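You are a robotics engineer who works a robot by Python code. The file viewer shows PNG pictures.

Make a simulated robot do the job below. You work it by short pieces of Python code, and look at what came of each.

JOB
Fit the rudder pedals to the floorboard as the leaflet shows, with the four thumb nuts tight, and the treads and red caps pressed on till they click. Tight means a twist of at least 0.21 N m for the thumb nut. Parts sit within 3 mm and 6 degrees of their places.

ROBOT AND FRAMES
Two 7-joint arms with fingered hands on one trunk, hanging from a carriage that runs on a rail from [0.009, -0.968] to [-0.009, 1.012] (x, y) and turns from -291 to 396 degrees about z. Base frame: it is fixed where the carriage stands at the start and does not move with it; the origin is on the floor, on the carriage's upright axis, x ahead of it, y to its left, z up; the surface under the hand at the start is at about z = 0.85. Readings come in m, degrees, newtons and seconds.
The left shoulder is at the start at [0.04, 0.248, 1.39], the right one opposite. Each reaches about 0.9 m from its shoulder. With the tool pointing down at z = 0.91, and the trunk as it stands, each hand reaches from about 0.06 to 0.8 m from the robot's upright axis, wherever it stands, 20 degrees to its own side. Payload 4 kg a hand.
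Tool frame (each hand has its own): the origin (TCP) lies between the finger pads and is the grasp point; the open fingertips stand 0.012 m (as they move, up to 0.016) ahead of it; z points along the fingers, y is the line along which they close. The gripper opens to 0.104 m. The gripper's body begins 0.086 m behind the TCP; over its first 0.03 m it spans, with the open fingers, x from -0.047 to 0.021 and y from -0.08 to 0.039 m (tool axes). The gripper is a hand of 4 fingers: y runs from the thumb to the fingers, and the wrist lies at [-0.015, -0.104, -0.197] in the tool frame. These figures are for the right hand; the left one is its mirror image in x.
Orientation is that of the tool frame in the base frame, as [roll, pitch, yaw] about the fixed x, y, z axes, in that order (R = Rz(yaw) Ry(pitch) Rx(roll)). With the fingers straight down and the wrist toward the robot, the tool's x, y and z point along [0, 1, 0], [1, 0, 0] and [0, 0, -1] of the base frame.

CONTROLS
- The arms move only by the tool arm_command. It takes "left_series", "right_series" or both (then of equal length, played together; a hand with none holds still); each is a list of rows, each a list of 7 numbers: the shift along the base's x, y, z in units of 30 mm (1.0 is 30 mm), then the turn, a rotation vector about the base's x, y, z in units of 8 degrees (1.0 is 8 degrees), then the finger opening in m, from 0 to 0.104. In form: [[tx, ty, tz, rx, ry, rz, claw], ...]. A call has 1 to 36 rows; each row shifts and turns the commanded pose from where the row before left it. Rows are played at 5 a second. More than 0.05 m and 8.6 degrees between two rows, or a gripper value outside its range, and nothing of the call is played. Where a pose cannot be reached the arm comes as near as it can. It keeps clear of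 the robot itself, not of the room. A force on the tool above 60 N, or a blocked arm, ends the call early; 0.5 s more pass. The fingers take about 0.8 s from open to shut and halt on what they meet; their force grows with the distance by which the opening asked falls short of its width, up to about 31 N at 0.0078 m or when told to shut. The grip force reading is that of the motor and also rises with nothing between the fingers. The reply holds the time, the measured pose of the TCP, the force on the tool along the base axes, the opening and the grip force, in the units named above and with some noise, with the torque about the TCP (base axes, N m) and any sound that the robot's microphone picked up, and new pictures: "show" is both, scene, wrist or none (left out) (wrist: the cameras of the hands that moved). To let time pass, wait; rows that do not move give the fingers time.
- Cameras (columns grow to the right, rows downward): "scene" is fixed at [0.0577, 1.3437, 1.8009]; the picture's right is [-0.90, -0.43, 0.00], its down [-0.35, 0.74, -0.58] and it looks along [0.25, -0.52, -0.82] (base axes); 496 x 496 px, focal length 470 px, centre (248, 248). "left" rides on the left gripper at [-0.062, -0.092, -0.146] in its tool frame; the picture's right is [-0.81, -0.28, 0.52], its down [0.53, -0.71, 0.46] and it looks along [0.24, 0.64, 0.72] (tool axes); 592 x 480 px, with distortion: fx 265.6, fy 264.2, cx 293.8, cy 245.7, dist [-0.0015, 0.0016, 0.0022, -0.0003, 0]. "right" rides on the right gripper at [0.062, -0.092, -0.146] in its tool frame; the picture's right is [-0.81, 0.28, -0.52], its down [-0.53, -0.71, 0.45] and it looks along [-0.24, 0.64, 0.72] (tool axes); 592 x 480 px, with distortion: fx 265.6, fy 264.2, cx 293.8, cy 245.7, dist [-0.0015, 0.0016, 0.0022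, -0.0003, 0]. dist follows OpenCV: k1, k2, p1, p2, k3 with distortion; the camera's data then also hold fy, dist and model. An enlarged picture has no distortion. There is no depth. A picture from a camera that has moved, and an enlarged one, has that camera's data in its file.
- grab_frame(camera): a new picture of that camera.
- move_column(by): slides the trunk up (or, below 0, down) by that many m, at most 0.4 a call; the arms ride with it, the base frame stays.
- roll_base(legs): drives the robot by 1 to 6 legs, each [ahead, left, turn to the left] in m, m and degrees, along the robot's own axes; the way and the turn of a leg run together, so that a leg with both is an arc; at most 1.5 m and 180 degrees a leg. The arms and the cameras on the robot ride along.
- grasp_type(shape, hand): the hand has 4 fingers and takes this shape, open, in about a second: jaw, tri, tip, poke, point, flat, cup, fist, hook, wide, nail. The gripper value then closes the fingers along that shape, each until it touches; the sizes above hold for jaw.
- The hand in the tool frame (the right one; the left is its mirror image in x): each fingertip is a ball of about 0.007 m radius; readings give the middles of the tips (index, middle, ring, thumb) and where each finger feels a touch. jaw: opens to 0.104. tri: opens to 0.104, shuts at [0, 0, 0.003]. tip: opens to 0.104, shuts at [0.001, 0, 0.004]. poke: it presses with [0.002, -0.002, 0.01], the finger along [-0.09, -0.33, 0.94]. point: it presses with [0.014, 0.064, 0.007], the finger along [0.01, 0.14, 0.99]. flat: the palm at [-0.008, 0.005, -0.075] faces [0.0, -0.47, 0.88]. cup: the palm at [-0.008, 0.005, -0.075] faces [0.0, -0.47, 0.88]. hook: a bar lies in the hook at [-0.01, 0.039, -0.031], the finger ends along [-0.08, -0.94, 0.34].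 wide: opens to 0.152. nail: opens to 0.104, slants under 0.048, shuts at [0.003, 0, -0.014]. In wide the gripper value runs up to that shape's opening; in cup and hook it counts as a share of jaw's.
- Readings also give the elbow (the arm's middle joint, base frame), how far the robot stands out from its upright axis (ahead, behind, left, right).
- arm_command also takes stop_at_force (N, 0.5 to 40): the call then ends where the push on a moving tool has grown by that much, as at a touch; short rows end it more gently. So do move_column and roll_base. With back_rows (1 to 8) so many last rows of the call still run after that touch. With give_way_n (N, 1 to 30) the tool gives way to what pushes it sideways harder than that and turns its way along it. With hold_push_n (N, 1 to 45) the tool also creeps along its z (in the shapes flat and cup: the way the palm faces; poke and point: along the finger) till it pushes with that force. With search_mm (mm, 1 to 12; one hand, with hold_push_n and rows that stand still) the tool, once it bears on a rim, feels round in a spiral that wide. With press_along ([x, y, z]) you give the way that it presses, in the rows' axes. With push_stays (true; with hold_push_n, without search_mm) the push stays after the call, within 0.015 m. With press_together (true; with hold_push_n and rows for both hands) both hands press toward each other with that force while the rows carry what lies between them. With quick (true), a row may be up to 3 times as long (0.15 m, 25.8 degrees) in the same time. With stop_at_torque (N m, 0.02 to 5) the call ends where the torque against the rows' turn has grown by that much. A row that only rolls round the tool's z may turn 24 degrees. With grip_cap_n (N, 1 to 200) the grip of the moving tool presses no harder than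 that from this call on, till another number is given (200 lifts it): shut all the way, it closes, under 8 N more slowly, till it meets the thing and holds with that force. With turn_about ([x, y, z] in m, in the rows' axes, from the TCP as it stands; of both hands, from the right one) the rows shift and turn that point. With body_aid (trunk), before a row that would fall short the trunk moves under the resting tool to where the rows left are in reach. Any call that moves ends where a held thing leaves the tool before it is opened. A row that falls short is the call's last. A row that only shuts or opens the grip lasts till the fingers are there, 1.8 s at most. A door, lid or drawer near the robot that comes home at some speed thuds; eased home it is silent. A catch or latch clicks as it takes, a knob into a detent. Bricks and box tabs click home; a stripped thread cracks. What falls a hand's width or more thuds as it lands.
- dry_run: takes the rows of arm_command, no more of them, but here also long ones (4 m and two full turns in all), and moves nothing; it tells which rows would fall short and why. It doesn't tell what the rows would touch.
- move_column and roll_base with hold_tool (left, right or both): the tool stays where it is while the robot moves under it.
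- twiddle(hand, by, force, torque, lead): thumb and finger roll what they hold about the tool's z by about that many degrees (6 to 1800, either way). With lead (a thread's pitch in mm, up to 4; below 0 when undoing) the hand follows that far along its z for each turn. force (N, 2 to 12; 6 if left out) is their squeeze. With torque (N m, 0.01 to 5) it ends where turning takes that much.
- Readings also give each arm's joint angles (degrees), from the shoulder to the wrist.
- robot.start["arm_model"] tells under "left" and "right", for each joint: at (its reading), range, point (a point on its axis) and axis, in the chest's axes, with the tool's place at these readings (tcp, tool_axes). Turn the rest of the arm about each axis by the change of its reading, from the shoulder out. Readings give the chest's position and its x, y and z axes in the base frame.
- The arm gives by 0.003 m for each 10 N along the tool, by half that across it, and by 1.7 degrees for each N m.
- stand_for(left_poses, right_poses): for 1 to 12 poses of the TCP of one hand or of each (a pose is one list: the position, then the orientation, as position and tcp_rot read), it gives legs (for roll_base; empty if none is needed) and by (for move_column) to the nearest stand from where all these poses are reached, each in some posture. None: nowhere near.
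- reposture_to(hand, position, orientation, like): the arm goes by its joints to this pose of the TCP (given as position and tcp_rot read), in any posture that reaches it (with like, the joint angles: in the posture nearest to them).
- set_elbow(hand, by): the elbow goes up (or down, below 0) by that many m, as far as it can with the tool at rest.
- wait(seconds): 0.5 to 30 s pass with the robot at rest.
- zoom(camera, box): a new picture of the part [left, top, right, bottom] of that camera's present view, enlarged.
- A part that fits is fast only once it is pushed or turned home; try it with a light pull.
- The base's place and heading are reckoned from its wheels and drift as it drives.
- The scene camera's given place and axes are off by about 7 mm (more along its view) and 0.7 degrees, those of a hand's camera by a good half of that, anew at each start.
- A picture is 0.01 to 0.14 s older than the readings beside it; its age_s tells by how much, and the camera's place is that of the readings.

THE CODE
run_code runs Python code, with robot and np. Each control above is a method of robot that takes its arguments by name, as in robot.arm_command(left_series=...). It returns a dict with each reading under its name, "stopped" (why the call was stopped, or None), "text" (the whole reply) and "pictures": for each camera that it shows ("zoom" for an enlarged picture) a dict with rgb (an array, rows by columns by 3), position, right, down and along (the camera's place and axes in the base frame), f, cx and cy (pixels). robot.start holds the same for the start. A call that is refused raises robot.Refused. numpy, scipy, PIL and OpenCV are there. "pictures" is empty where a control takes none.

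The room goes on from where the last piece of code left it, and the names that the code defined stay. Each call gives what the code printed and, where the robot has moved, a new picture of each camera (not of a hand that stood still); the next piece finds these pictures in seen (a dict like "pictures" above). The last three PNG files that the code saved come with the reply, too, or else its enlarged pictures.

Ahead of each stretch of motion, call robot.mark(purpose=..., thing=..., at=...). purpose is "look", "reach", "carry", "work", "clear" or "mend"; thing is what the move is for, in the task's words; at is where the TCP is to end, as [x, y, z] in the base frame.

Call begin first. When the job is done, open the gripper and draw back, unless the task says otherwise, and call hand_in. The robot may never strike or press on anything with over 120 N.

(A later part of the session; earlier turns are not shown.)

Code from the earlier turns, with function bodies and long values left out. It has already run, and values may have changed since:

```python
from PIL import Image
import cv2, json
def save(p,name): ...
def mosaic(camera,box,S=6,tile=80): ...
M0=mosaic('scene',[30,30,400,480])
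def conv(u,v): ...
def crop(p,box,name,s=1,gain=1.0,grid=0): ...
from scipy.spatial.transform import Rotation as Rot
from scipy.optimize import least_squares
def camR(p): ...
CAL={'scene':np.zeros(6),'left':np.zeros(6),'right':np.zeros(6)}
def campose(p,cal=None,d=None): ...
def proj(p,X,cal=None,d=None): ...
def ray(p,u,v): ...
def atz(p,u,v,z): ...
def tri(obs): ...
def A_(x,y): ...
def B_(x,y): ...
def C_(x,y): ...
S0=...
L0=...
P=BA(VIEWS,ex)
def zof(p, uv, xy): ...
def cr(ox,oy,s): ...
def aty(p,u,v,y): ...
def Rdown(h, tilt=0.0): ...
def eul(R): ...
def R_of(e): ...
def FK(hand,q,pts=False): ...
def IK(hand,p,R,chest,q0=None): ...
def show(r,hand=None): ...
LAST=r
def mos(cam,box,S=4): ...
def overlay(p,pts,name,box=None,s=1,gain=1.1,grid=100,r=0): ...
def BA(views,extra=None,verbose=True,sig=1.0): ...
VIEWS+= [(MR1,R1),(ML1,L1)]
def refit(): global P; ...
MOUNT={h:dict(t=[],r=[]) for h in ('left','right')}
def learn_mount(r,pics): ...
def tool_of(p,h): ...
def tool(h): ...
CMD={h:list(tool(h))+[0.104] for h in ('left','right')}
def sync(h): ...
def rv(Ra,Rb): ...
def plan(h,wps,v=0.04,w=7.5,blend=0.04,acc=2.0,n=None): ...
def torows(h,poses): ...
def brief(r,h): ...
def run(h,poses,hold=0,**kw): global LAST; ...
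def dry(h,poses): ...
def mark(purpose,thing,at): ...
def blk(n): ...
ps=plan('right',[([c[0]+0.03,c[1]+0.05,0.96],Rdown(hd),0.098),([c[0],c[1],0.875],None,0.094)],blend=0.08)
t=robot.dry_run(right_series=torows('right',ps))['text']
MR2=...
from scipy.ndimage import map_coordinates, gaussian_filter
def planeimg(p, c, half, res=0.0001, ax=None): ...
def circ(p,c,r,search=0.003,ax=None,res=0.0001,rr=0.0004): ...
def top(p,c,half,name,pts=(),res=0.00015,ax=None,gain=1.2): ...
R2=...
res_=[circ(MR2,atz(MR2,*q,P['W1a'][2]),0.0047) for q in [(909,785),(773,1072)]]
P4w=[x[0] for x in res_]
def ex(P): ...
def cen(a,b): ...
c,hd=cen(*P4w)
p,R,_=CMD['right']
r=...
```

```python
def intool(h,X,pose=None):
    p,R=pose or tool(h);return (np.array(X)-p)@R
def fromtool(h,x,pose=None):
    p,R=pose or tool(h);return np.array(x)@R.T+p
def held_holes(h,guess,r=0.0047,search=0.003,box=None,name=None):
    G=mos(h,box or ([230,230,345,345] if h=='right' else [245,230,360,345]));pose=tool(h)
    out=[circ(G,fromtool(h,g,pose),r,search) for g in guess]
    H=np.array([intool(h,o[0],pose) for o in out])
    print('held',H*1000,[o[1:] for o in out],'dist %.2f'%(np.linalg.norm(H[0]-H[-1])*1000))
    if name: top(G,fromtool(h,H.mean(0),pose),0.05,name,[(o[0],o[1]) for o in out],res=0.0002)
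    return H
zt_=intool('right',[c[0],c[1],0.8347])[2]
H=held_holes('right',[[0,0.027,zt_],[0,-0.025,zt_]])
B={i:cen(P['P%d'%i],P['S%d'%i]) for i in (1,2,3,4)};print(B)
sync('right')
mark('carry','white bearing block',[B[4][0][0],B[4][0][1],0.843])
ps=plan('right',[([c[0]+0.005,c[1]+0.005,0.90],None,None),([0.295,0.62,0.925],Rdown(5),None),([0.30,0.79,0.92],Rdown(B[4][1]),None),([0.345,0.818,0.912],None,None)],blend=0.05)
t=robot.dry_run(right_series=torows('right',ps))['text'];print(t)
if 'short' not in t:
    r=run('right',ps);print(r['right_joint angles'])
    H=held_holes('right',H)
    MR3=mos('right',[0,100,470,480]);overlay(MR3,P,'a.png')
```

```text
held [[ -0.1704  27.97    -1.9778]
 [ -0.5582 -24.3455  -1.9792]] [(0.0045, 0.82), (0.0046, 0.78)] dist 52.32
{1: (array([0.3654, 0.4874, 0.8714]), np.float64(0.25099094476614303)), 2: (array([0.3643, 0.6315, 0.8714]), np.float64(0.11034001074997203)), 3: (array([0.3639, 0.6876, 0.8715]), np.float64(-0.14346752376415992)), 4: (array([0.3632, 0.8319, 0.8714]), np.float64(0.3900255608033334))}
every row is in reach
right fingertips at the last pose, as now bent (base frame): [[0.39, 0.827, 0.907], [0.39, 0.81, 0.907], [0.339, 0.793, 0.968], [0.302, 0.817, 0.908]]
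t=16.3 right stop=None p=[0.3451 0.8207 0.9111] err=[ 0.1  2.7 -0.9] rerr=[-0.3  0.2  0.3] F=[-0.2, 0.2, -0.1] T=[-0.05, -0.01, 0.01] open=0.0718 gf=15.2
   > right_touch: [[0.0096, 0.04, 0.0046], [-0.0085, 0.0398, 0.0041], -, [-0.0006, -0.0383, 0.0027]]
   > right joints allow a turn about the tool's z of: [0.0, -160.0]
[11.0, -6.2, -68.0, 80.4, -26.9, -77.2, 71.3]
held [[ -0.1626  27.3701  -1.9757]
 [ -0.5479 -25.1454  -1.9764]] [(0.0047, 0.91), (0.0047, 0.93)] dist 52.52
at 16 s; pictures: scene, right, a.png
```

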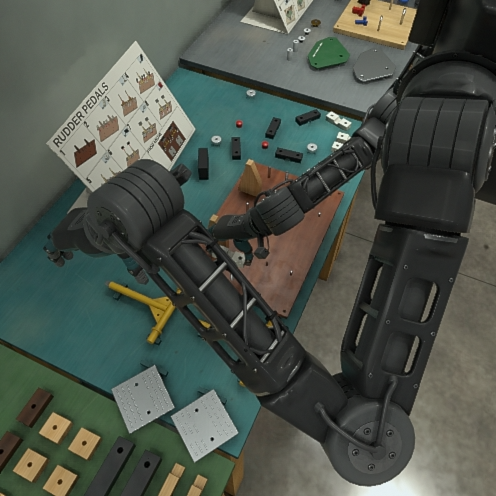

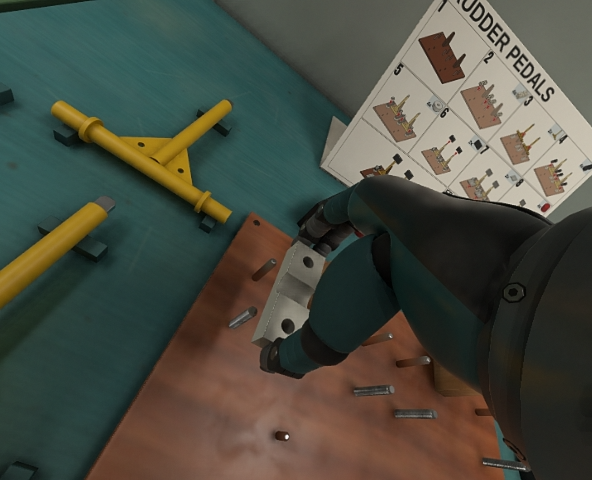

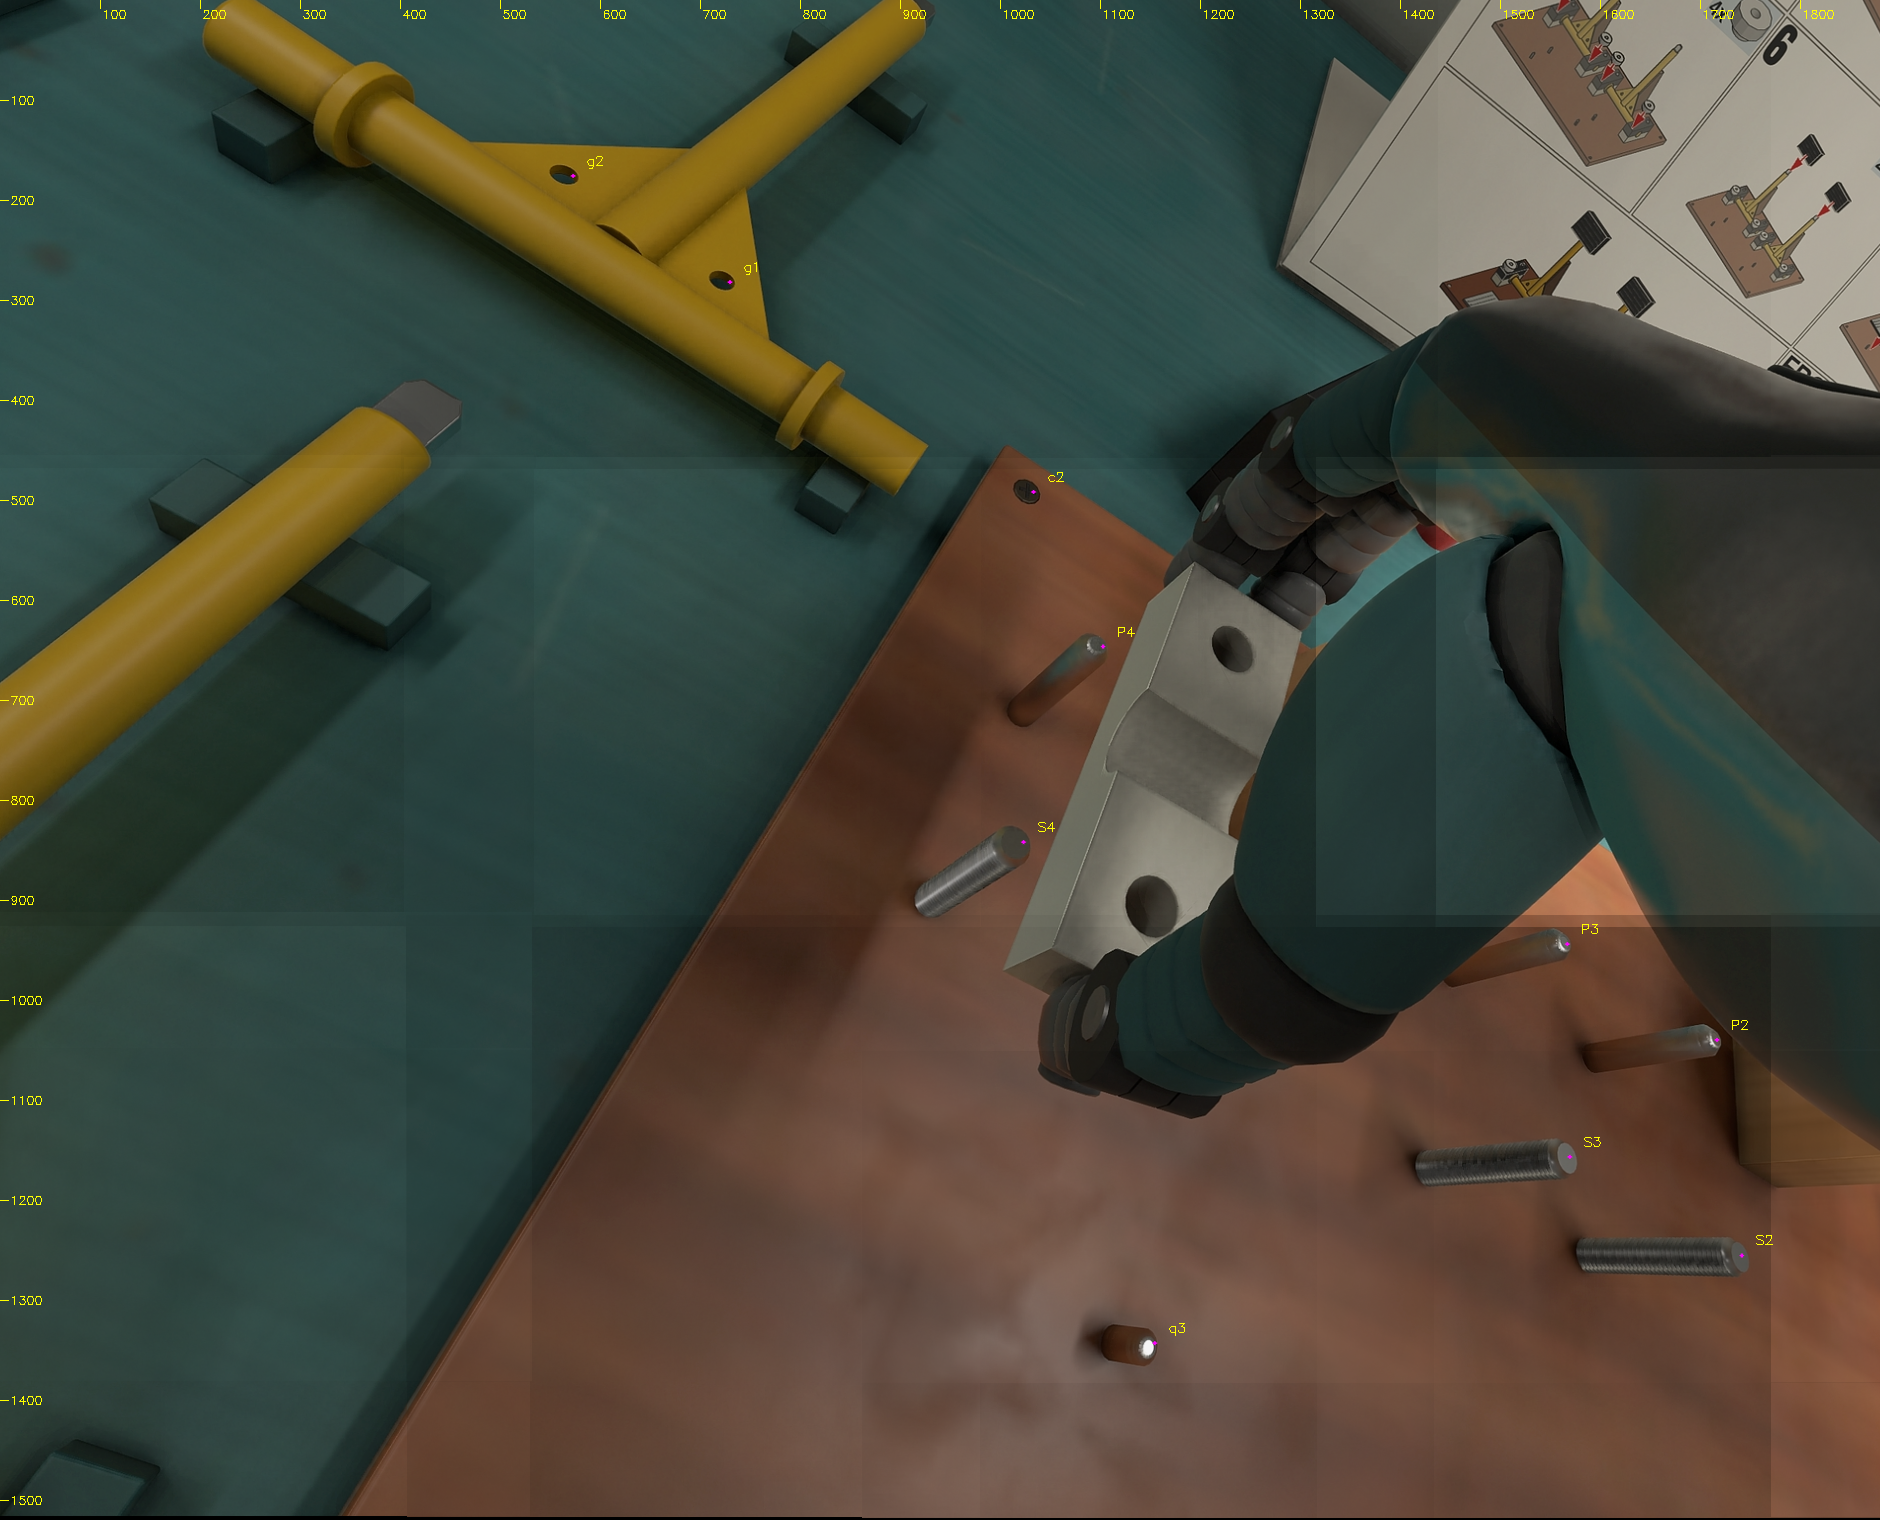

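```python
R3=dict(g2=(563,174),g1=(722,280),c2=(1027,491),P4=(1096,646),S4=(1015,843),P3=(1563,943),P2=(1714,1040),S3=(1566,1158),S2=(1739,1256),q3=(1148,1347))
VIEWS.append((MR3,R3))
for p,o in VIEWS:
    if p['cam']!='scene': p['ps']=0.001
_ex=ex
def ex(P):
    r=_ex(P)
    for a,b in [('P%d'%i,'S%d'%i) for i in (1,2,3,4)]+[('K%da'%i,'K%db'%i) for i in (1,2,3,4)]:
        r.append((np.linalg.norm((P[a]-P[b])[:2])-0.052)/0.0002)
    return r
refit()
for n in R3:
    rad={'g':.0028,'c':.0045,'P':.0019,'S':.003,'q':.0015}[n[0]]
    q=circ(MR3,P[n],rad,0.002,rr=0.0006);print(n,P[n],(q[0]-P[n])*1000,q[1:])
print({n:P[n] for n in P if n[0] in 'PSKW'})
```

```text
drift [-0.0003 -0.0008 -0.0004]
0 scene rms 0.27 {} [ 0.  0.  0.  0.  0. -0.]
1 left rms 0.26 {} [ 0.1 -0.3  0.3 -0.5 -0.1 -0.3]
2 right rms 0.19 {} [-0.2  0.3 -0.2 -0.1  0.4  0.3]
3 right rms 0.26 {} [-0.4  0.5 -0.1  0.3 -0.   1.7]
4 left rms 0.27 {} [ 0.   0.2 -0.2  0.3  0.   0.4]
5 right rms 0.19 {} [-0.1  0.   0.4 -0.2  0.  -0.5]
6 right rms 0.21 {} [ 0.5 -0.8 -0.2  0.1 -0.3 -0.9]
Traceback (most recent call last):
  File "code17", line 11, in <module>
    refit()
    ~~~~~^^
  File "code11", line 49, in refit
    if n not in P: P[n]=atz(M0,*S0[n],P['W1a'][2])
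                                ~~^^^
KeyError: 'W4b'
at 16 s; pictures: none, as the robot has not moved
```

```python
def refit():
    global P
    P=BA(VIEWS,ex)
    for n in ['W2a','W2b','W3b']:
        if n not in P and n in S0: P[n]=atz(M0,*S0[n],P['W1a'][2])
for c_ in CAL: print(c_,CAL[c_])
RAD={'g':.0028,'c':.0045,'P':.0019,'S':.003,'q':.0015,'K':.0047,'W':.0047,'N':.0044}
for n in R3:
    q=circ(MR3,P[n],RAD[n[0]],0.002,rr=0.0006);print(n,P[n],(q[0]-P[n])*1000,q[1:])
for n in P:
    if n[0] in 'PSKW': print(n,P[n])
```

```text
scene [-0.0028  0.0001 -0.0043 -0.0093  0.0066 -0.0041]
left [ 0.0004 -0.0019  0.0005  0.0003  0.0003 -0.0029]
right [-0.0012  0.002  -0.0015  0.0019 -0.0042 -0.0015]
g2 [0.4427 0.9939 0.8383] [ 0.  -0.1  0. ] (0.003, 0.97)
g1 [0.4432 0.9518 0.8381] [0. 0. 0.] (0.003, 0.96)
c2 [0.45   0.8587 0.8288] [-0.3  0.2  0. ] (0.0041, 0.92)
P4 [0.3878 0.8323 0.8695] [0.1 0.1 0. ] (0.0023, 0.52)
S4 [0.3359 0.8319 0.8738] [-0.6  0.4  0. ] (0.0036, 0.49)
P3 [0.3888 0.6878 0.8695] [ 0.6 -0.3  0. ] (0.0014, 0.6)
P2 [0.3892 0.6317 0.8695] [ 0.9 -0.9  0. ] (0.0019, 0.64)
S3 [0.3368 0.6878 0.8739] [ 0.1 -0.3  0. ] (0.003, 0.88)
S2 [0.3373 0.6316 0.8739] [ 0.1 -0.4  0. ] (0.003, 0.83)
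q3 [0.2763 0.7596 0.8432] [-0.1  0.   0. ] (0.0011, 0.93)
K1a [0.5379 0.3979 0.835 ]
K1b [0.5136 0.4439 0.835 ]
K2a [0.4645 0.2662 0.835 ]
K2b [0.4594 0.3181 0.835 ]
K3a [0.3985 0.2205 0.835 ]
K3b [0.3683 0.1782 0.835 ]
K4a [0.3992 0.3834 0.835 ]
K4b [0.3476 0.377  0.835 ]
P1 [0.3904 0.4876 0.8695]
P2 [0.3892 0.6317 0.8695]
P3 [0.3888 0.6878 0.8695]
P4 [0.3878 0.8323 0.8695]
S1 [0.3384 0.4874 0.8738]
S2 [0.3373 0.6316 0.8739]
S3 [0.3368 0.6878 0.8739]
S4 [0.3359 0.8319 0.8738]
W1a [0.3165 0.1684 0.8351]
W1b [0.2665 0.1833 0.8351]
W2b [0.2064 0.2384 0.8337]
W3a [0.2573 0.2894 0.8352]
W2a [0.258  0.2434 0.8351]
W3b [0.2048 0.2878 0.8351]
at 16 s; pictures: none, as the robot has not moved
```

```python
def to_rep(p,X):
    d=p['d'];R,t=campose(p);return (np.array(X)-t)@Rot.from_rotvec(d[3:]).as_matrix()+t-d[:3]
def camtool(h):
    p=robot.grab_frame(camera=h)['pictures'][h];p['cam']=h;return intool(h,campose(p)[1],tool_of(p,h))
def rescale(h,H,sp=0.052):
    C=camtool(h);return C+(H-C)*sp/np.linalg.norm(H[0]-H[1])
def align(h,H,Xa,Xb,Rnow=None):
    # level tool pose (xy, yaw) that puts tool points H[0],H[1] over Xa,Xb
    d=Xa-Xb;hd=np.degrees(np.arctan2(d[1],d[0]));e=Rdown(0)@(H[0]-H[1]);hd-=np.degrees(np.arctan2(e[1],e[0]))
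    R=Rdown(hd);p=(Xa+Xb)/2-R@H.mean(0);return p,R,hd
H=held_holes('right',H);Hs=rescale('right',H);print(Hs*1000)
Hm=(H+Hs)/2
Xa,Xb=to_rep(MR3,P['P4']),to_rep(MR3,P['S4']);print(Xa,Xb)
pt,Rt,hd=align('right',Hm,Xa,Xb);print(pt,hd)
ZB=0.8285
sync('right')
r=run('right',plan('right',[([pt[0],pt[1],0.905],Rt,None),([pt[0],pt[1],0.8935],None,None)],v=0.015,blend=0.008),hold=1)
H2=held_holes('right',H)
print((fromtool('right',Hm)-[Xa,Xb])*1000)
```

```text
held [[ -0.5561  26.865   -1.9721]
 [ -0.9401 -25.7505  -1.9725]] [(0.0047, 0.91), (0.0047, 0.93)] dist 52.62
[[  0.1779  25.4345  -3.659 ]
 [ -0.2016 -26.5641  -3.6594]]
[0.3873 0.8332 0.8696] [0.3354 0.8328 0.874 ]
[0.3614 0.8334 0.869 ] 0.04898167461261804
t=17.8 right stop=None p=[0.3599 0.8326 0.8937] err=[-1.4 -0.8  0.2] rerr=[-0.  -0.1  0.2] F=[0.4, -0.6, -0.2] T=[-0.01, -0.01, -0.03] open=0.0719 gf=14.3
   > right_touch: [[0.0091, 0.0401, 0.0034], [-0.009, 0.0406, 0.0045], -, [0.0006, -0.0374, 0.0038]]
   > right joints allow a turn about the tool's z of: [0.0, -150.0]
held [[ -0.2551  26.566   -1.9728]
 [ -0.6398 -25.8495  -1.9728]] [(0.0046, 0.88), (0.0047, 0.91)] dist 52.42
[[-1.2451 -0.7575 26.8916]
 [-1.6151 -0.9004 22.4238]]
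at 18 s; pictures: scene, right, 214_zoom.png, 215_zoom.png, 216_zoom.png
```

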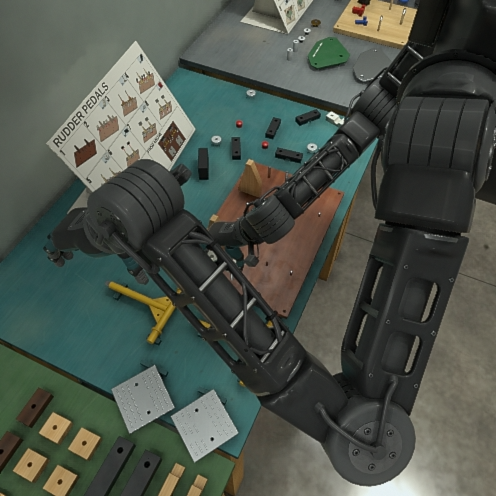

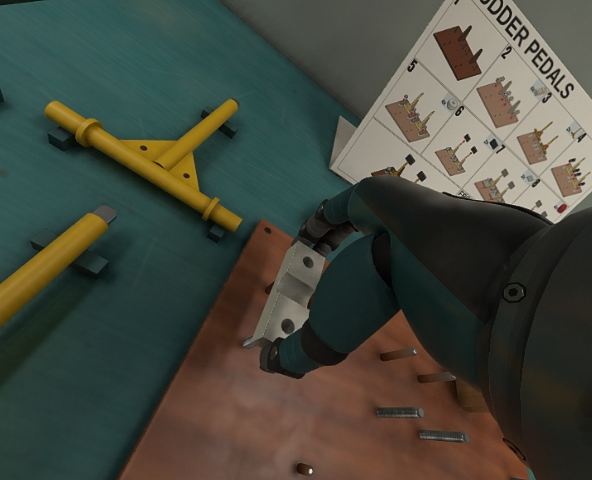

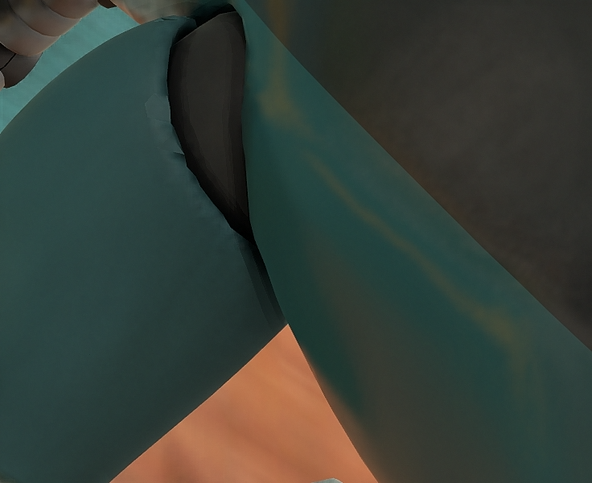

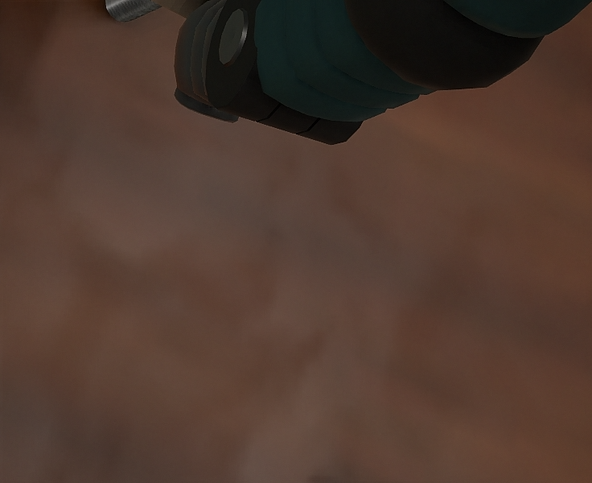

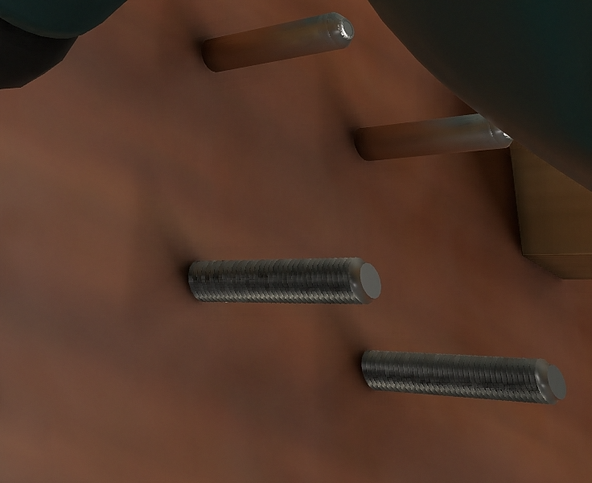

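```python
def lower(h,pt,Rt,z1,z2,step=0.004,force=5,**kw):
    sync(h);p0,R0,o=CMD[h]
    ps=[(np.array([pt[0],pt[1],(p0[2]+z1)/2]),Rt,o),(np.array([pt[0],pt[1],z1]),Rt,o)]
    n=int(np.ceil((z1-z2)/step))
    ps+=[(np.array([pt[0],pt[1],z]),Rt,o) for z in np.linspace(z1,z2,n+1)[1:]]
    return run(h,ps,stop_at_force=force,**kw)
def peek(h,name='a.png',box=None):
    G=mos(h,box or ([190,220,420,448] if h=='right' else [172,220,400,448]));crop(G,[0,0,G['rgb'].shape[1],G['rgb'].shape[0]],name,1,1.2);return G
r=lower('right',pt,Rt,0.8905,0.8405)
G=peek('right')
```

```text
t=19.2 right stop=stopped in row 5 (right hand): the force on the tool changed by as much as was asked; the commanded pose now lies on the row's line, as far along as the tool got p=[0.3631 0.8329 0.8883] err=[ 1.8 -0.5 47.8] rerr=[-0.1 -0.1 -0.4] F=[-0.6, -0.6, 0.0] T=[-0.03, 0.0, 0.03] open=0.0703 gf=15.3
   > right_touch: [[0.0082, 0.0404, 0.0037], [-0.009, 0.0398, 0.0031], -, [-0.0009, -0.0382, 0.0029]]
   > right joints allow a turn about the tool's z of: [0.0, -90.0]
   > stopped in row 5 (right hand): the force on the tool changed by as much as was asked; the commanded pose now lies on the row's line, as far along as the tool got
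at 19 s; pictures: scene, right, a.png
```

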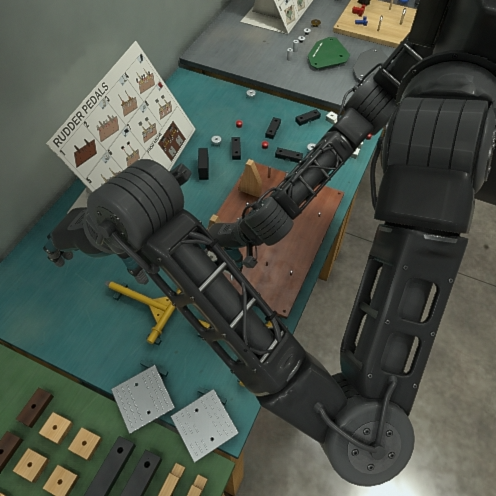

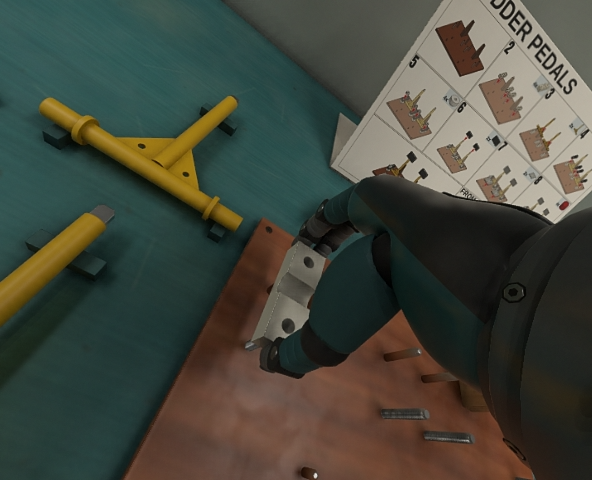

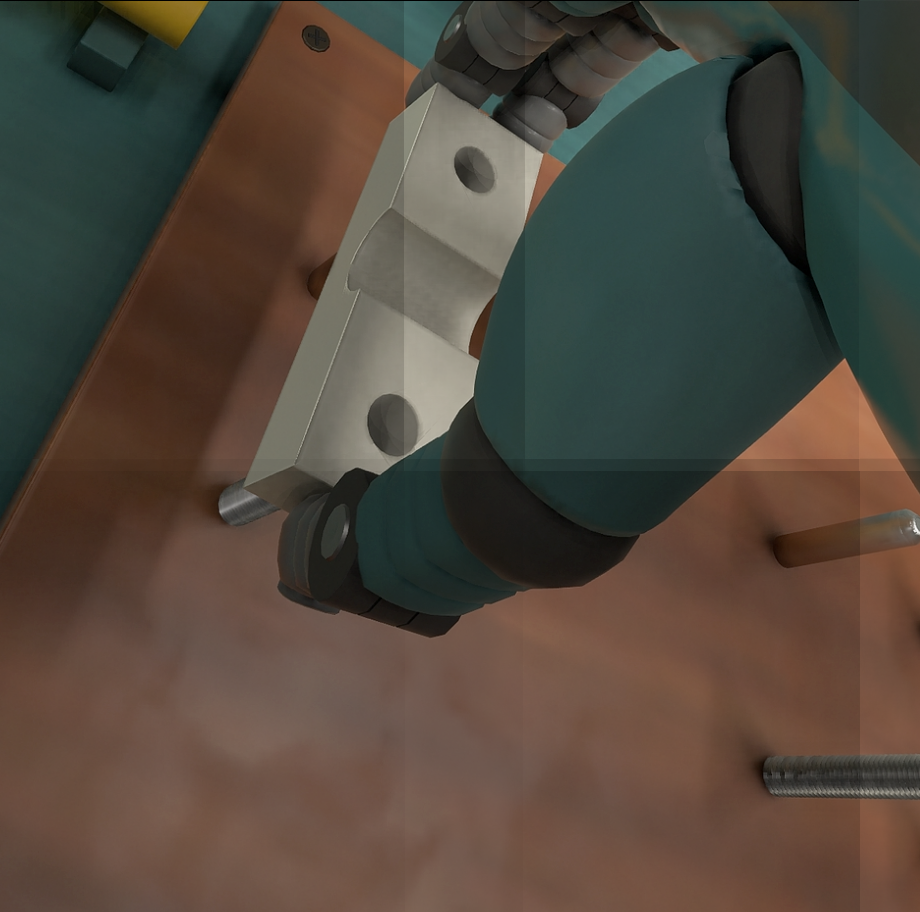

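```python
def locate(h,names,box=None,minsc=0.75,search=0.003,G=None,manual=None,verbose=True):
    G=G or mos(h,box or ([0,100,470,480] if h=='right' else [122,100,592,480]))
    G['d']=np.zeros(6) if G.get('d') is None else G['d']
    for it in range(2):
        obs={}
        for n in names:
            uv=proj(G,P[n])
            if not(20<uv[0]<G['rgb'].shape[1]-20 and 20<uv[1]<G['rgb'].shape[0]-20): continue
            q=circ(G,P[n],RAD2[n[0]],search if it==0 else 0.0012,rr=0.0002)
            if q[2]>=minsc: obs[n]=proj(G,q[0])
        obs.update(manual or {})
        ns=list(obs)
        if not ns: print('no landmarks');return G
        X=np.array([P[n] for n in ns]);U=np.array([obs[n] for n in ns])
        f=lambda d:np.concatenate([(proj(G,X,None,d)-U).ravel()/0.8,d/np.array([.001]*3+[.002]*3)])
        s=least_squares(f,G['d'],x_scale=0.001,loss='soft_l1');G['d']=s.x
    e=proj(G,X)-U;G['obs']=obs
    if verbose: print('locate',np.round(s.x*1000,2),{n:round(float(np.linalg.norm(v)),1) for n,v in zip(ns,e)})
    return G
RAD2={'g':.003,'c':.0041,'P':.0017,'S':.003,'q':.0011,'K':.0047,'W':.0047,'N':.0044}
G=locate('right',['g1','g2','c2','S3','S2','q3'])
H=held_holes('right',H);Hm=(H+rescale('right',H))/2
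print((fromtool('right',Hm)-[to_rep(G,P['P4']),to_rep(G,P['S4'])])*1000, tool('right')[0])
crop(G,[900,500,1400,1100],'a.png')
```

```text
locate [-0.64  0.01 -0.04  1.54 -0.71 -0.63] {'g1': 0.5, 'g2': 0.5, 'c2': 0.9, 'S3': 0.3}
held [[ -0.5567  26.765   -1.9723]
 [ -0.839  -25.5511  -1.9722]] [(0.0046, 0.87), (0.0047, 0.91)] dist 52.32
[[ 1.1405  0.2284 21.235 ]
 [ 0.9158  0.6516 16.7444]] [0.3631 0.8329 0.8883]
at 19 s; pictures: a.png
```

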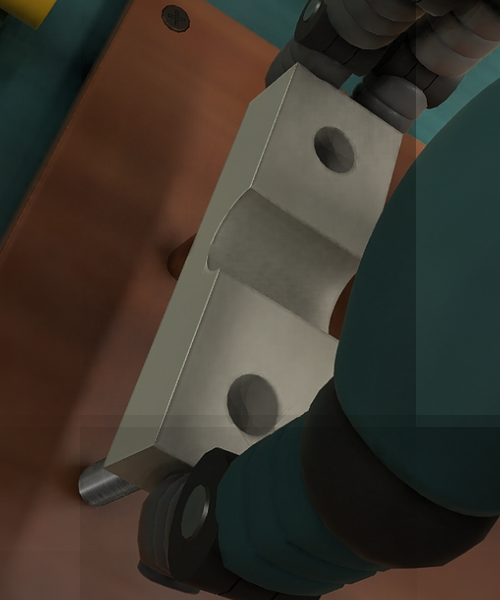

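```python
sync('right');p0,R0_,o=CMD['right']
q=p0+[-0.001,-0.0004,0.0005]
ps=[(q,R0_,o)]+[(np.array([q[0],q[1],z]),R0_,o) for z in list(np.arange(0.8865,0.878,-0.002))+list(np.linspace(0.876,0.8405,9))]
r=run('right',ps,stop_at_force=9)
G=peek('right')
```

```text
t=22.7 right stop=None p=[0.362  0.8323 0.8444] err=[-0.1 -0.1  3.9] rerr=[ 0.1 -0.   0. ] F=[-0.5, -0.8, 6.0] T=[-0.02, 0.08, -0.01] open=0.0722 gf=14.7
   > right_touch: [[0.0084, 0.04, 0.0041], [-0.0091, 0.0407, 0.0048], -, [0.0002, -0.0386, 0.0032]]
   > right joints allow a turn about the tool's z of: [0.0, -80.0]
at 23 s; pictures: scene, right, a.png
```

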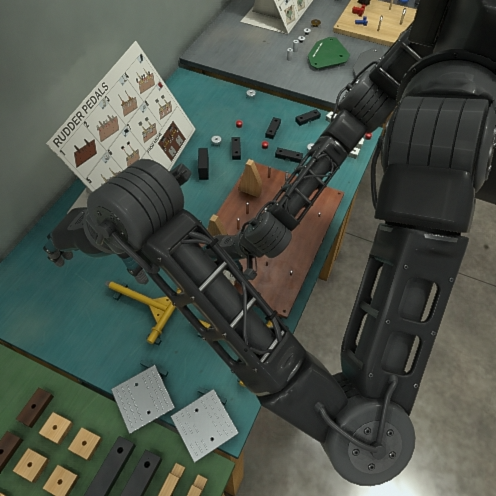

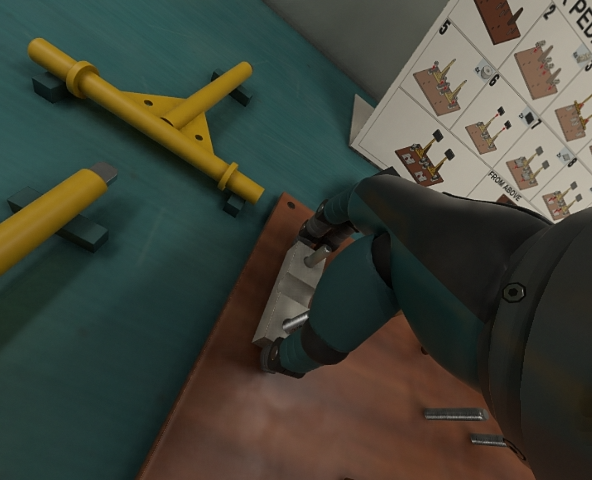

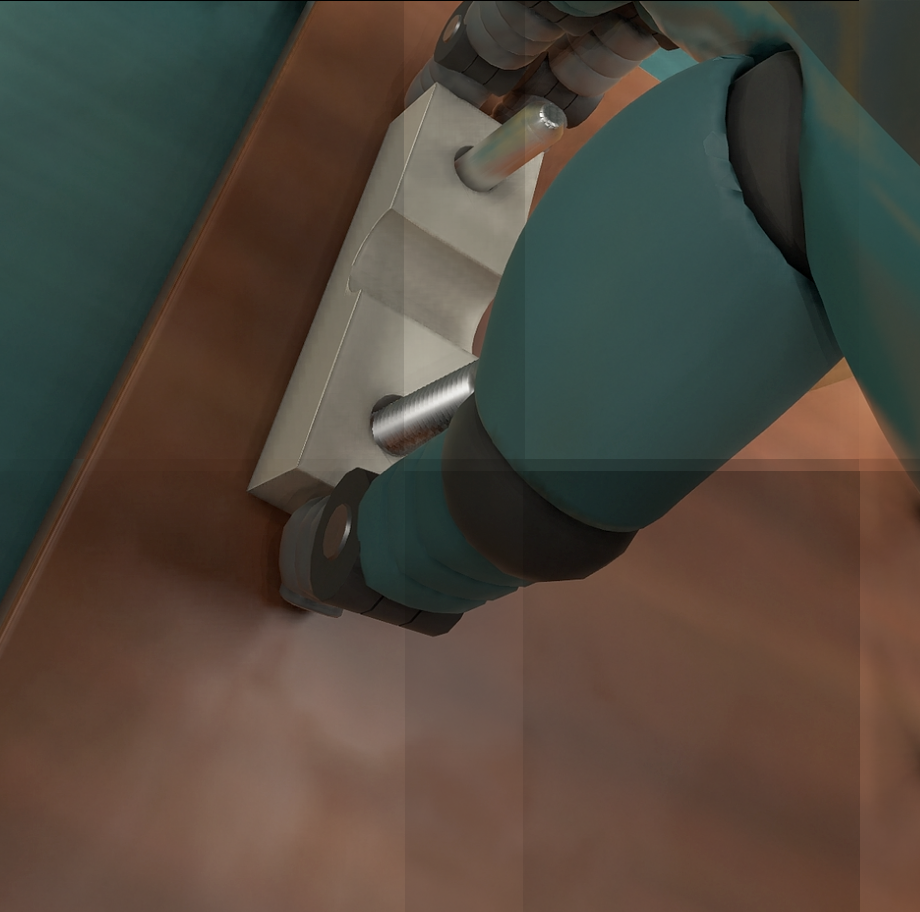

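```python
LOG=[]
def run(h,poses,hold=0,**kw):
    global LAST
    poses=list(poses)+[poses[-1]]*hold
    for i in range(0,len(poses),36):
        ch=poses[i:i+36];start=CMD[h][0].copy(),CMD[h][1].copy(),CMD[h][2]
        r=robot.arm_command(**{h+'_series':torows(h,ch)},**kw);LAST=r
        CMD[h]=[np.array(ch[-1][0]),ch[-1][1],ch[-1][2]]
        learn_mount(r,{h:robot.grab_frame(camera=h)['pictures'][h]})
        if r['stopped']:
            pm,Rm=tool(h);best=None;seq=[start]+ch
            for a,b in zip(seq[:-1],seq[1:]):
                d=b[0]-a[0];s=np.clip((pm-a[0])@d/(d@d+1e-12),0,1);q=a[0]+s*d
                if best is None or np.linalg.norm(q-pm)<best[0]: best=(np.linalg.norm(q-pm),q,Rot.from_rotvec(rv(a[1],b[1])*s).as_matrix()@a[1],b[2])
            CMD[h]=list(best[1:]);break
    brief(r,h)
    if 'hold_push_n' in kw or 'give_way_n' in kw: sync(h)
    return r
def brief(r,h):
    p,R=tool(h);c=CMD[h]
    print(f"t={r['time']} {h} p={p} err={np.round((p-c[0])*1000,1)} rerr={np.round(np.degrees(rv(c[1],R)),1)} F={r[h+'_force']} T={r[h+'_torque']} open={r[h+'_opening']} gf={r[h+'_gripper_force']}")
    std=('time','left_','right_','trunk travel','robot x','stands out','chest ','left joints','right joints')
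    for l in r['text'].split('\n'):
        if l.strip() and (not l.startswith(std) or 'touch' in l or 'sound' in l or 'feel' in l or 'mean' in l): print('   >',l)
def ok(h,ps):
    t=robot.dry_run(**{h+'_series':torows(h,ps[:36])})['text']
    if 'every row is in reach' not in t: print('DRY:',t);return False
    return True
def go(h,wps,hold=0,pre=(),**k):
    pk={a:k.pop(a) for a in ('v','w','blend','acc') if a in k}
    ps=plan(h,wps,**pk)
    if not ok(h,ps): raise RuntimeError('not in reach')
    return run(h,ps,hold,**k)
def release(h,o,thing,at):
    mark('clear',thing,at);p,R,_=CMD[h];return run(h,[(p,R,o)])
def find_block(h,n,G=None,ztop=None):
    G=G or mos(h,[120,170,400,450]);z=ztop or 0.835
    a,b=[circ(G,np.r_[P[n+k][:2],z],0.0047,0.005,rr=0.0001) for k in 'ab']
    print(n,a,b,'dist %.1f'%(1000*np.linalg.norm(a[0]-b[0])),'shift',(a[0]-P[n+'a'])[:2]*1000,(b[0]-P[n+'b'])[:2]*1000)
    top(G,(a[0]+b[0])/2,0.06,'a.png',[a[:2],b[:2]],res=0.00025)
    return cen(a[0],b[0])+(min(a[2],b[2])>0.7 and abs(np.linalg.norm(a[0]-b[0])-0.052)<0.0012,)
p=CMD['right'][0]
CMD['right'][0]=p.copy()
release('right',0.094,'white bearing block',[p[0],p[1],0.905])
c,hd=blk('W3')
mark('reach','white bearing block',[c[0],c[1],0.832])
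r=go('right',[([p[0],p[1],0.915],None,None),([0.29,0.80,0.925],None,None),([c[0]+0.01,c[1]+0.03,0.915],Rdown(hd),None),([c[0],c[1],0.868],None,None)],blend=0.04)
fb=find_block('right','W3');print(fb)
```

```text
t=24.8 right p=[0.362  0.8325 0.8447] err=[-0.1  0.   4.2] rerr=[ 0.1 -0.1 -0. ] F=[0.2, -0.9, -0.8] T=[0.05, -0.02, 0.01] open=0.0946 gf=0.0
   > left_mean force: [-0.11, -0.17, -0.16]
   > right_mean force: [0.1, -0.07, 0.1]
t=29.0 right p=[0.2305 0.2888 0.8705] err=[-0.6  0.2  2.5] rerr=[0.3 0.3 0.3] F=[0.1, 0.0, -0.2] T=[-0.01, -0.01, -0.01] open=0.0946 gf=0.2
W3 (array([0.2579, 0.2896, 0.835 ]), 0.0048, 0.58) (array([0.2058, 0.2882, 0.835 ]), 0.0048, 0.75) dist 52.2 shift [0.6 0.2] [1.  0.4]
(array([0.2318, 0.2889, 0.835 ]), np.float64(1.4652588101143942), False)
at 29 s; pictures: scene, right, a.png
```

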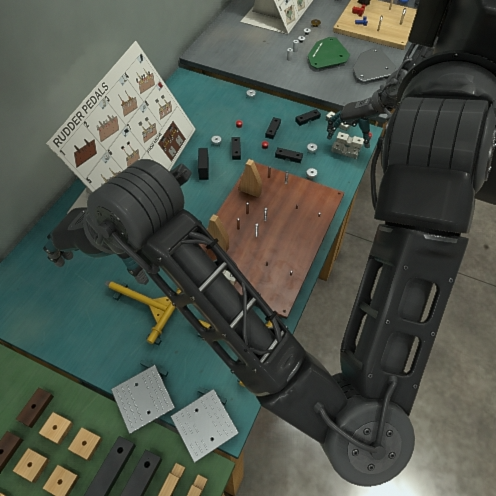

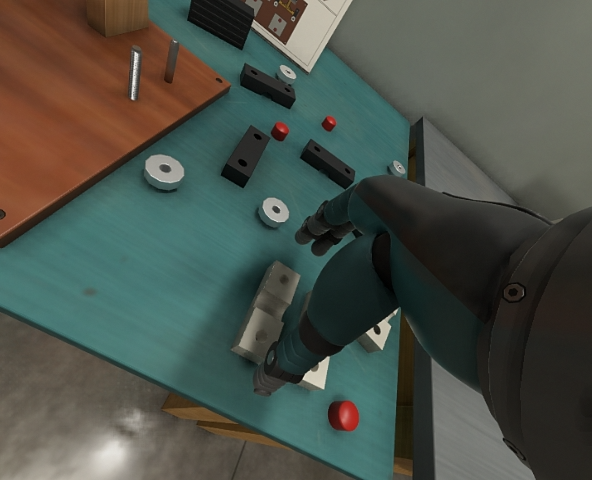

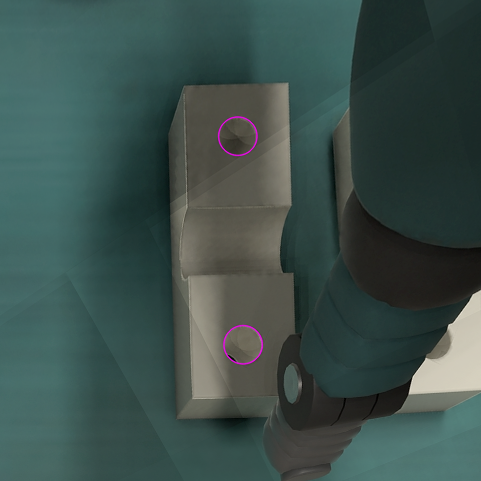

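```python
def pick_block(c,hd,thing,h='right'):
    sync(h);mark('reach',thing,[c[0],c[1],0.832])
    z0=CMD[h][0][2]
    r=go(h,[([c[0],c[1],z0-0.012],Rdown(hd),None),([c[0],c[1],0.832],None,None)],v=0.02,blend=0.01)
    if r['stopped'] or abs(r[h+'_force'][2])>3: raise RuntimeError('touch')
    p,R,_=CMD[h];r=run(h,[(p,R,0.0)],grip_cap_n=15)
    if not 0.069<r[h+'_opening']<0.078: raise RuntimeError('grip')
    z=intool(h,[c[0],c[1],0.835])[2]
    H=held_holes(h,[[0,0.027,z],[0,-0.025,z]]);Hs=rescale(h,H);print('scaled',Hs*1000)
    return (H+Hs)/2
def bl(i): return cen(P['P%d'%i],P['S%d'%i])
def pause_view(names,h='right'):
    G=mos(h,[0,100,470,480]);G=locate(h,names,G=G);overlay(G,{n:P[n] for n in P if n[0] in 'PSqcg'},'a.png',[500,350,1880,1520]);return G
c,hd,_=fb
H=pick_block(c,hd,'white bearing block')
t,th=bl(3);mark('carry','white bearing block',[t[0],t[1],0.844])
r=go('right',[([c[0],c[1]+0.005,0.895],None,None),([0.295,0.60,0.925],Rdown(th),None),([t[0]-0.018,t[1]-0.016,0.912],None,None)],blend=0.05)
H=held_holes('right',H)
G=pause_view(['g1','g2','c2','S1','S2','S3','S4','q3'])
```

```text
t=30.3 right p=[0.2316 0.2879 0.8313] err=[-0.2 -1.  -0.7] rerr=[-0.1 -0.4 -0.2] F=[0.3, 0.9, 3.2] T=[-0.05, -0.15, 0.03] open=0.0947 gf=0.1
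   > right_touch: [-, [-0.0106, 0.0579, 0.0126], -, -]
Traceback (most recent call last):
  File "code24", line 15, in <module>
    H=pick_block(c,hd,'white bearing block')
  File "code24", line 5, in pick_block
    if r['stopped'] or abs(r[h+'_force'][2])>3: raise RuntimeError('touch')
                                                ^^^^^^^^^^^^^^^^^^^^^^^^^^^
RuntimeError: touch
at 30 s; pictures: scene, right
```

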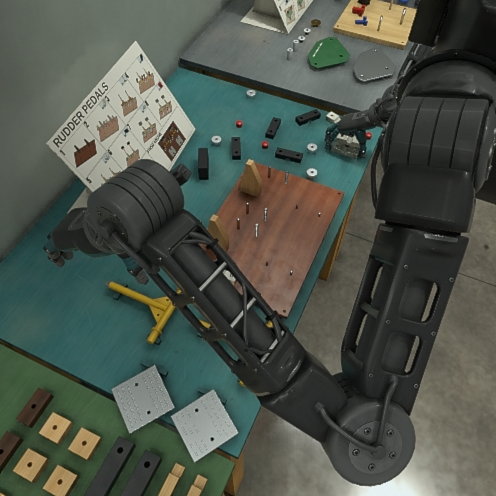

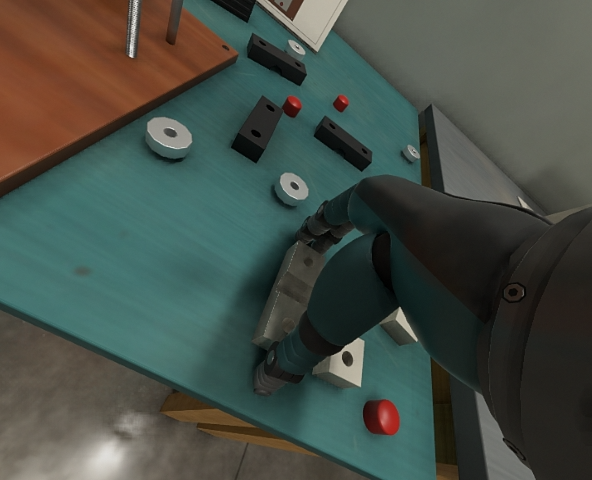

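```python
def grip_block(c,h='right',dz=0):
    p,R,_=CMD[h];r=run(h,[(p+[0,0,dz],R,0.0)],grip_cap_n=15)
    if not 0.069<r[h+'_opening']<0.078: raise RuntimeError('grip')
    z=intool(h,[c[0],c[1],0.835])[2]
    H=held_holes(h,[[0,0.027,z],[0,-0.025,z]]);Hs=rescale(h,H);print('scaled',Hs*1000)
    return (H+Hs)/2
def pick_block(c,hd,thing,h='right'):
    sync(h);mark('reach',thing,[c[0],c[1],0.834])
    z0=CMD[h][0][2]
    r=go(h,[([c[0],c[1],z0-0.012],Rdown(hd),None),([c[0],c[1],0.834],None,None)],v=0.02,blend=0.01)
    if r['stopped'] or abs(r[h+'_force'][2])>4: raise RuntimeError('touch')
    return grip_block(c,h)
H=grip_block(c,dz=0.002)
t,th=bl(3);mark('carry','white bearing block',[t[0],t[1],0.844])
r=go('right',[([c[0],c[1]+0.005,0.895],None,None),([0.295,0.60,0.925],Rdown(th),None),([t[0]-0.018,t[1]-0.016,0.912],None,None)],blend=0.05)
H=held_holes('right',H)
G=pause_view(['g1','g2','c2','S1','S2','S3','S4','q3'])
```

```text
t=30.9 right p=[0.2318 0.2873 0.8329] err=[-0.  -1.6 -1.1] rerr=[-0.1 -0.2 -0.3] F=[0.3, 0.0, -0.4] T=[-0.02, -0.03, -0.04] open=0.0815 gf=0.1
Traceback (most recent call last):
  File "code25", line 13, in <module>
    H=grip_block(c,dz=0.002)
  File "code25", line 3, in grip_block
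    if not 0.069<r[h+'_opening']<0.078: raise RuntimeError('grip')
                                        ^^^^^^^^^^^^^^^^^^^^^^^^^^
RuntimeError: grip
at 31 s; pictures: scene, right
```

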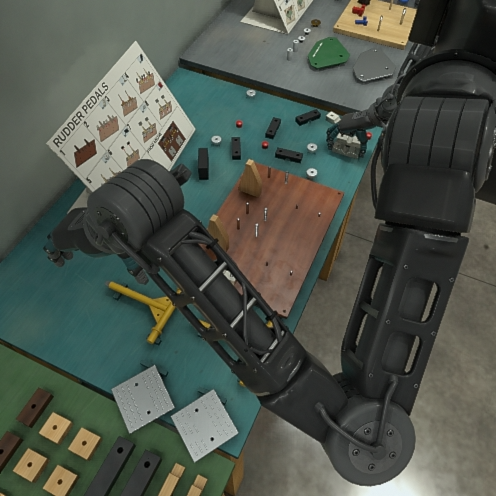

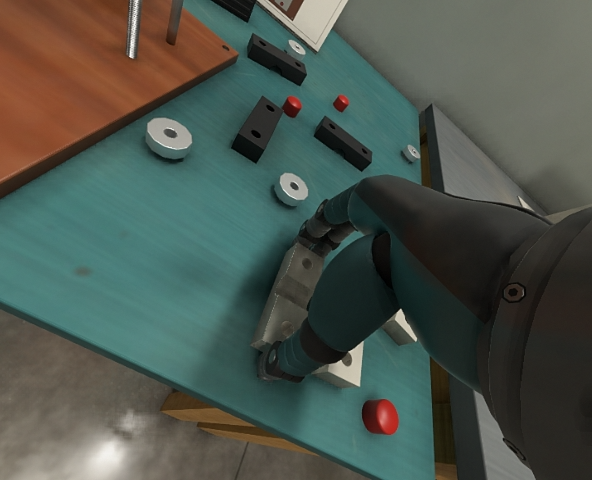

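```python
H=grip_block(c)
sync('right')
t,th=bl(3);mark('carry','white bearing block',[t[0],t[1],0.844])
r=go('right',[([c[0],c[1]+0.005,0.895],None,None),([0.295,0.60,0.925],Rdown(th),None),([t[0]-0.018,t[1]-0.016,0.912],None,None)],blend=0.05)
H=held_holes('right',H)
G=pause_view(['g1','g2','c2','S1','S2','S3','S4','q3'])
```

```text
t=31.7 right p=[0.2325 0.2889 0.8328] err=[ 0.7  0.  -1.2] rerr=[-0.2 -0.2 -0.3] F=[-0.4, -0.6, 0.7] T=[-0.01, 0.01, 0.02] open=0.0741 gf=15.0
   > left_mean force: [-0.11, 0.25, -0.02]
   > right_mean force: [0.04, -0.11, 0.17]
   > right_touch: [[0.0084, 0.0375, 0.0035], [-0.0098, 0.0381, 0.0033], -, [0.0004, -0.0399, 0.0026]]
held [[  0.6564  24.3132  -2.2228]
 [ -0.4455 -27.6099  -2.2187]] [(0.0048, 0.68), (0.0048, 0.83)] dist 51.93
scaled [[  0.5787  24.4632  -2.0423]
 [ -0.5245 -27.5251  -2.0382]]
t=35.0 right p=[0.3421 0.6712 0.9137] err=[-2.8 -0.6  1.7] rerr=[0.1 0.1 0.1] F=[0.5, 0.6, -0.4] T=[-0.02, 0.01, 0.02] open=0.0735 gf=15.3
   > right_touch: [[0.0087, 0.0378, 0.0039], [-0.0091, 0.0378, 0.0043], -, [0.0006, -0.0402, 0.0031]]
held [[  0.5183  23.988   -2.132 ]
 [  0.2156 -27.8661  -2.1272]] [(0.0047, 0.91), (0.0046, 0.77)] dist 51.86
locate [ 0.48 -0.33  0.21 -0.18 -0.59 -0.48] {'c2': 0.1}
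at 35 s; pictures: scene, right, a.png
```

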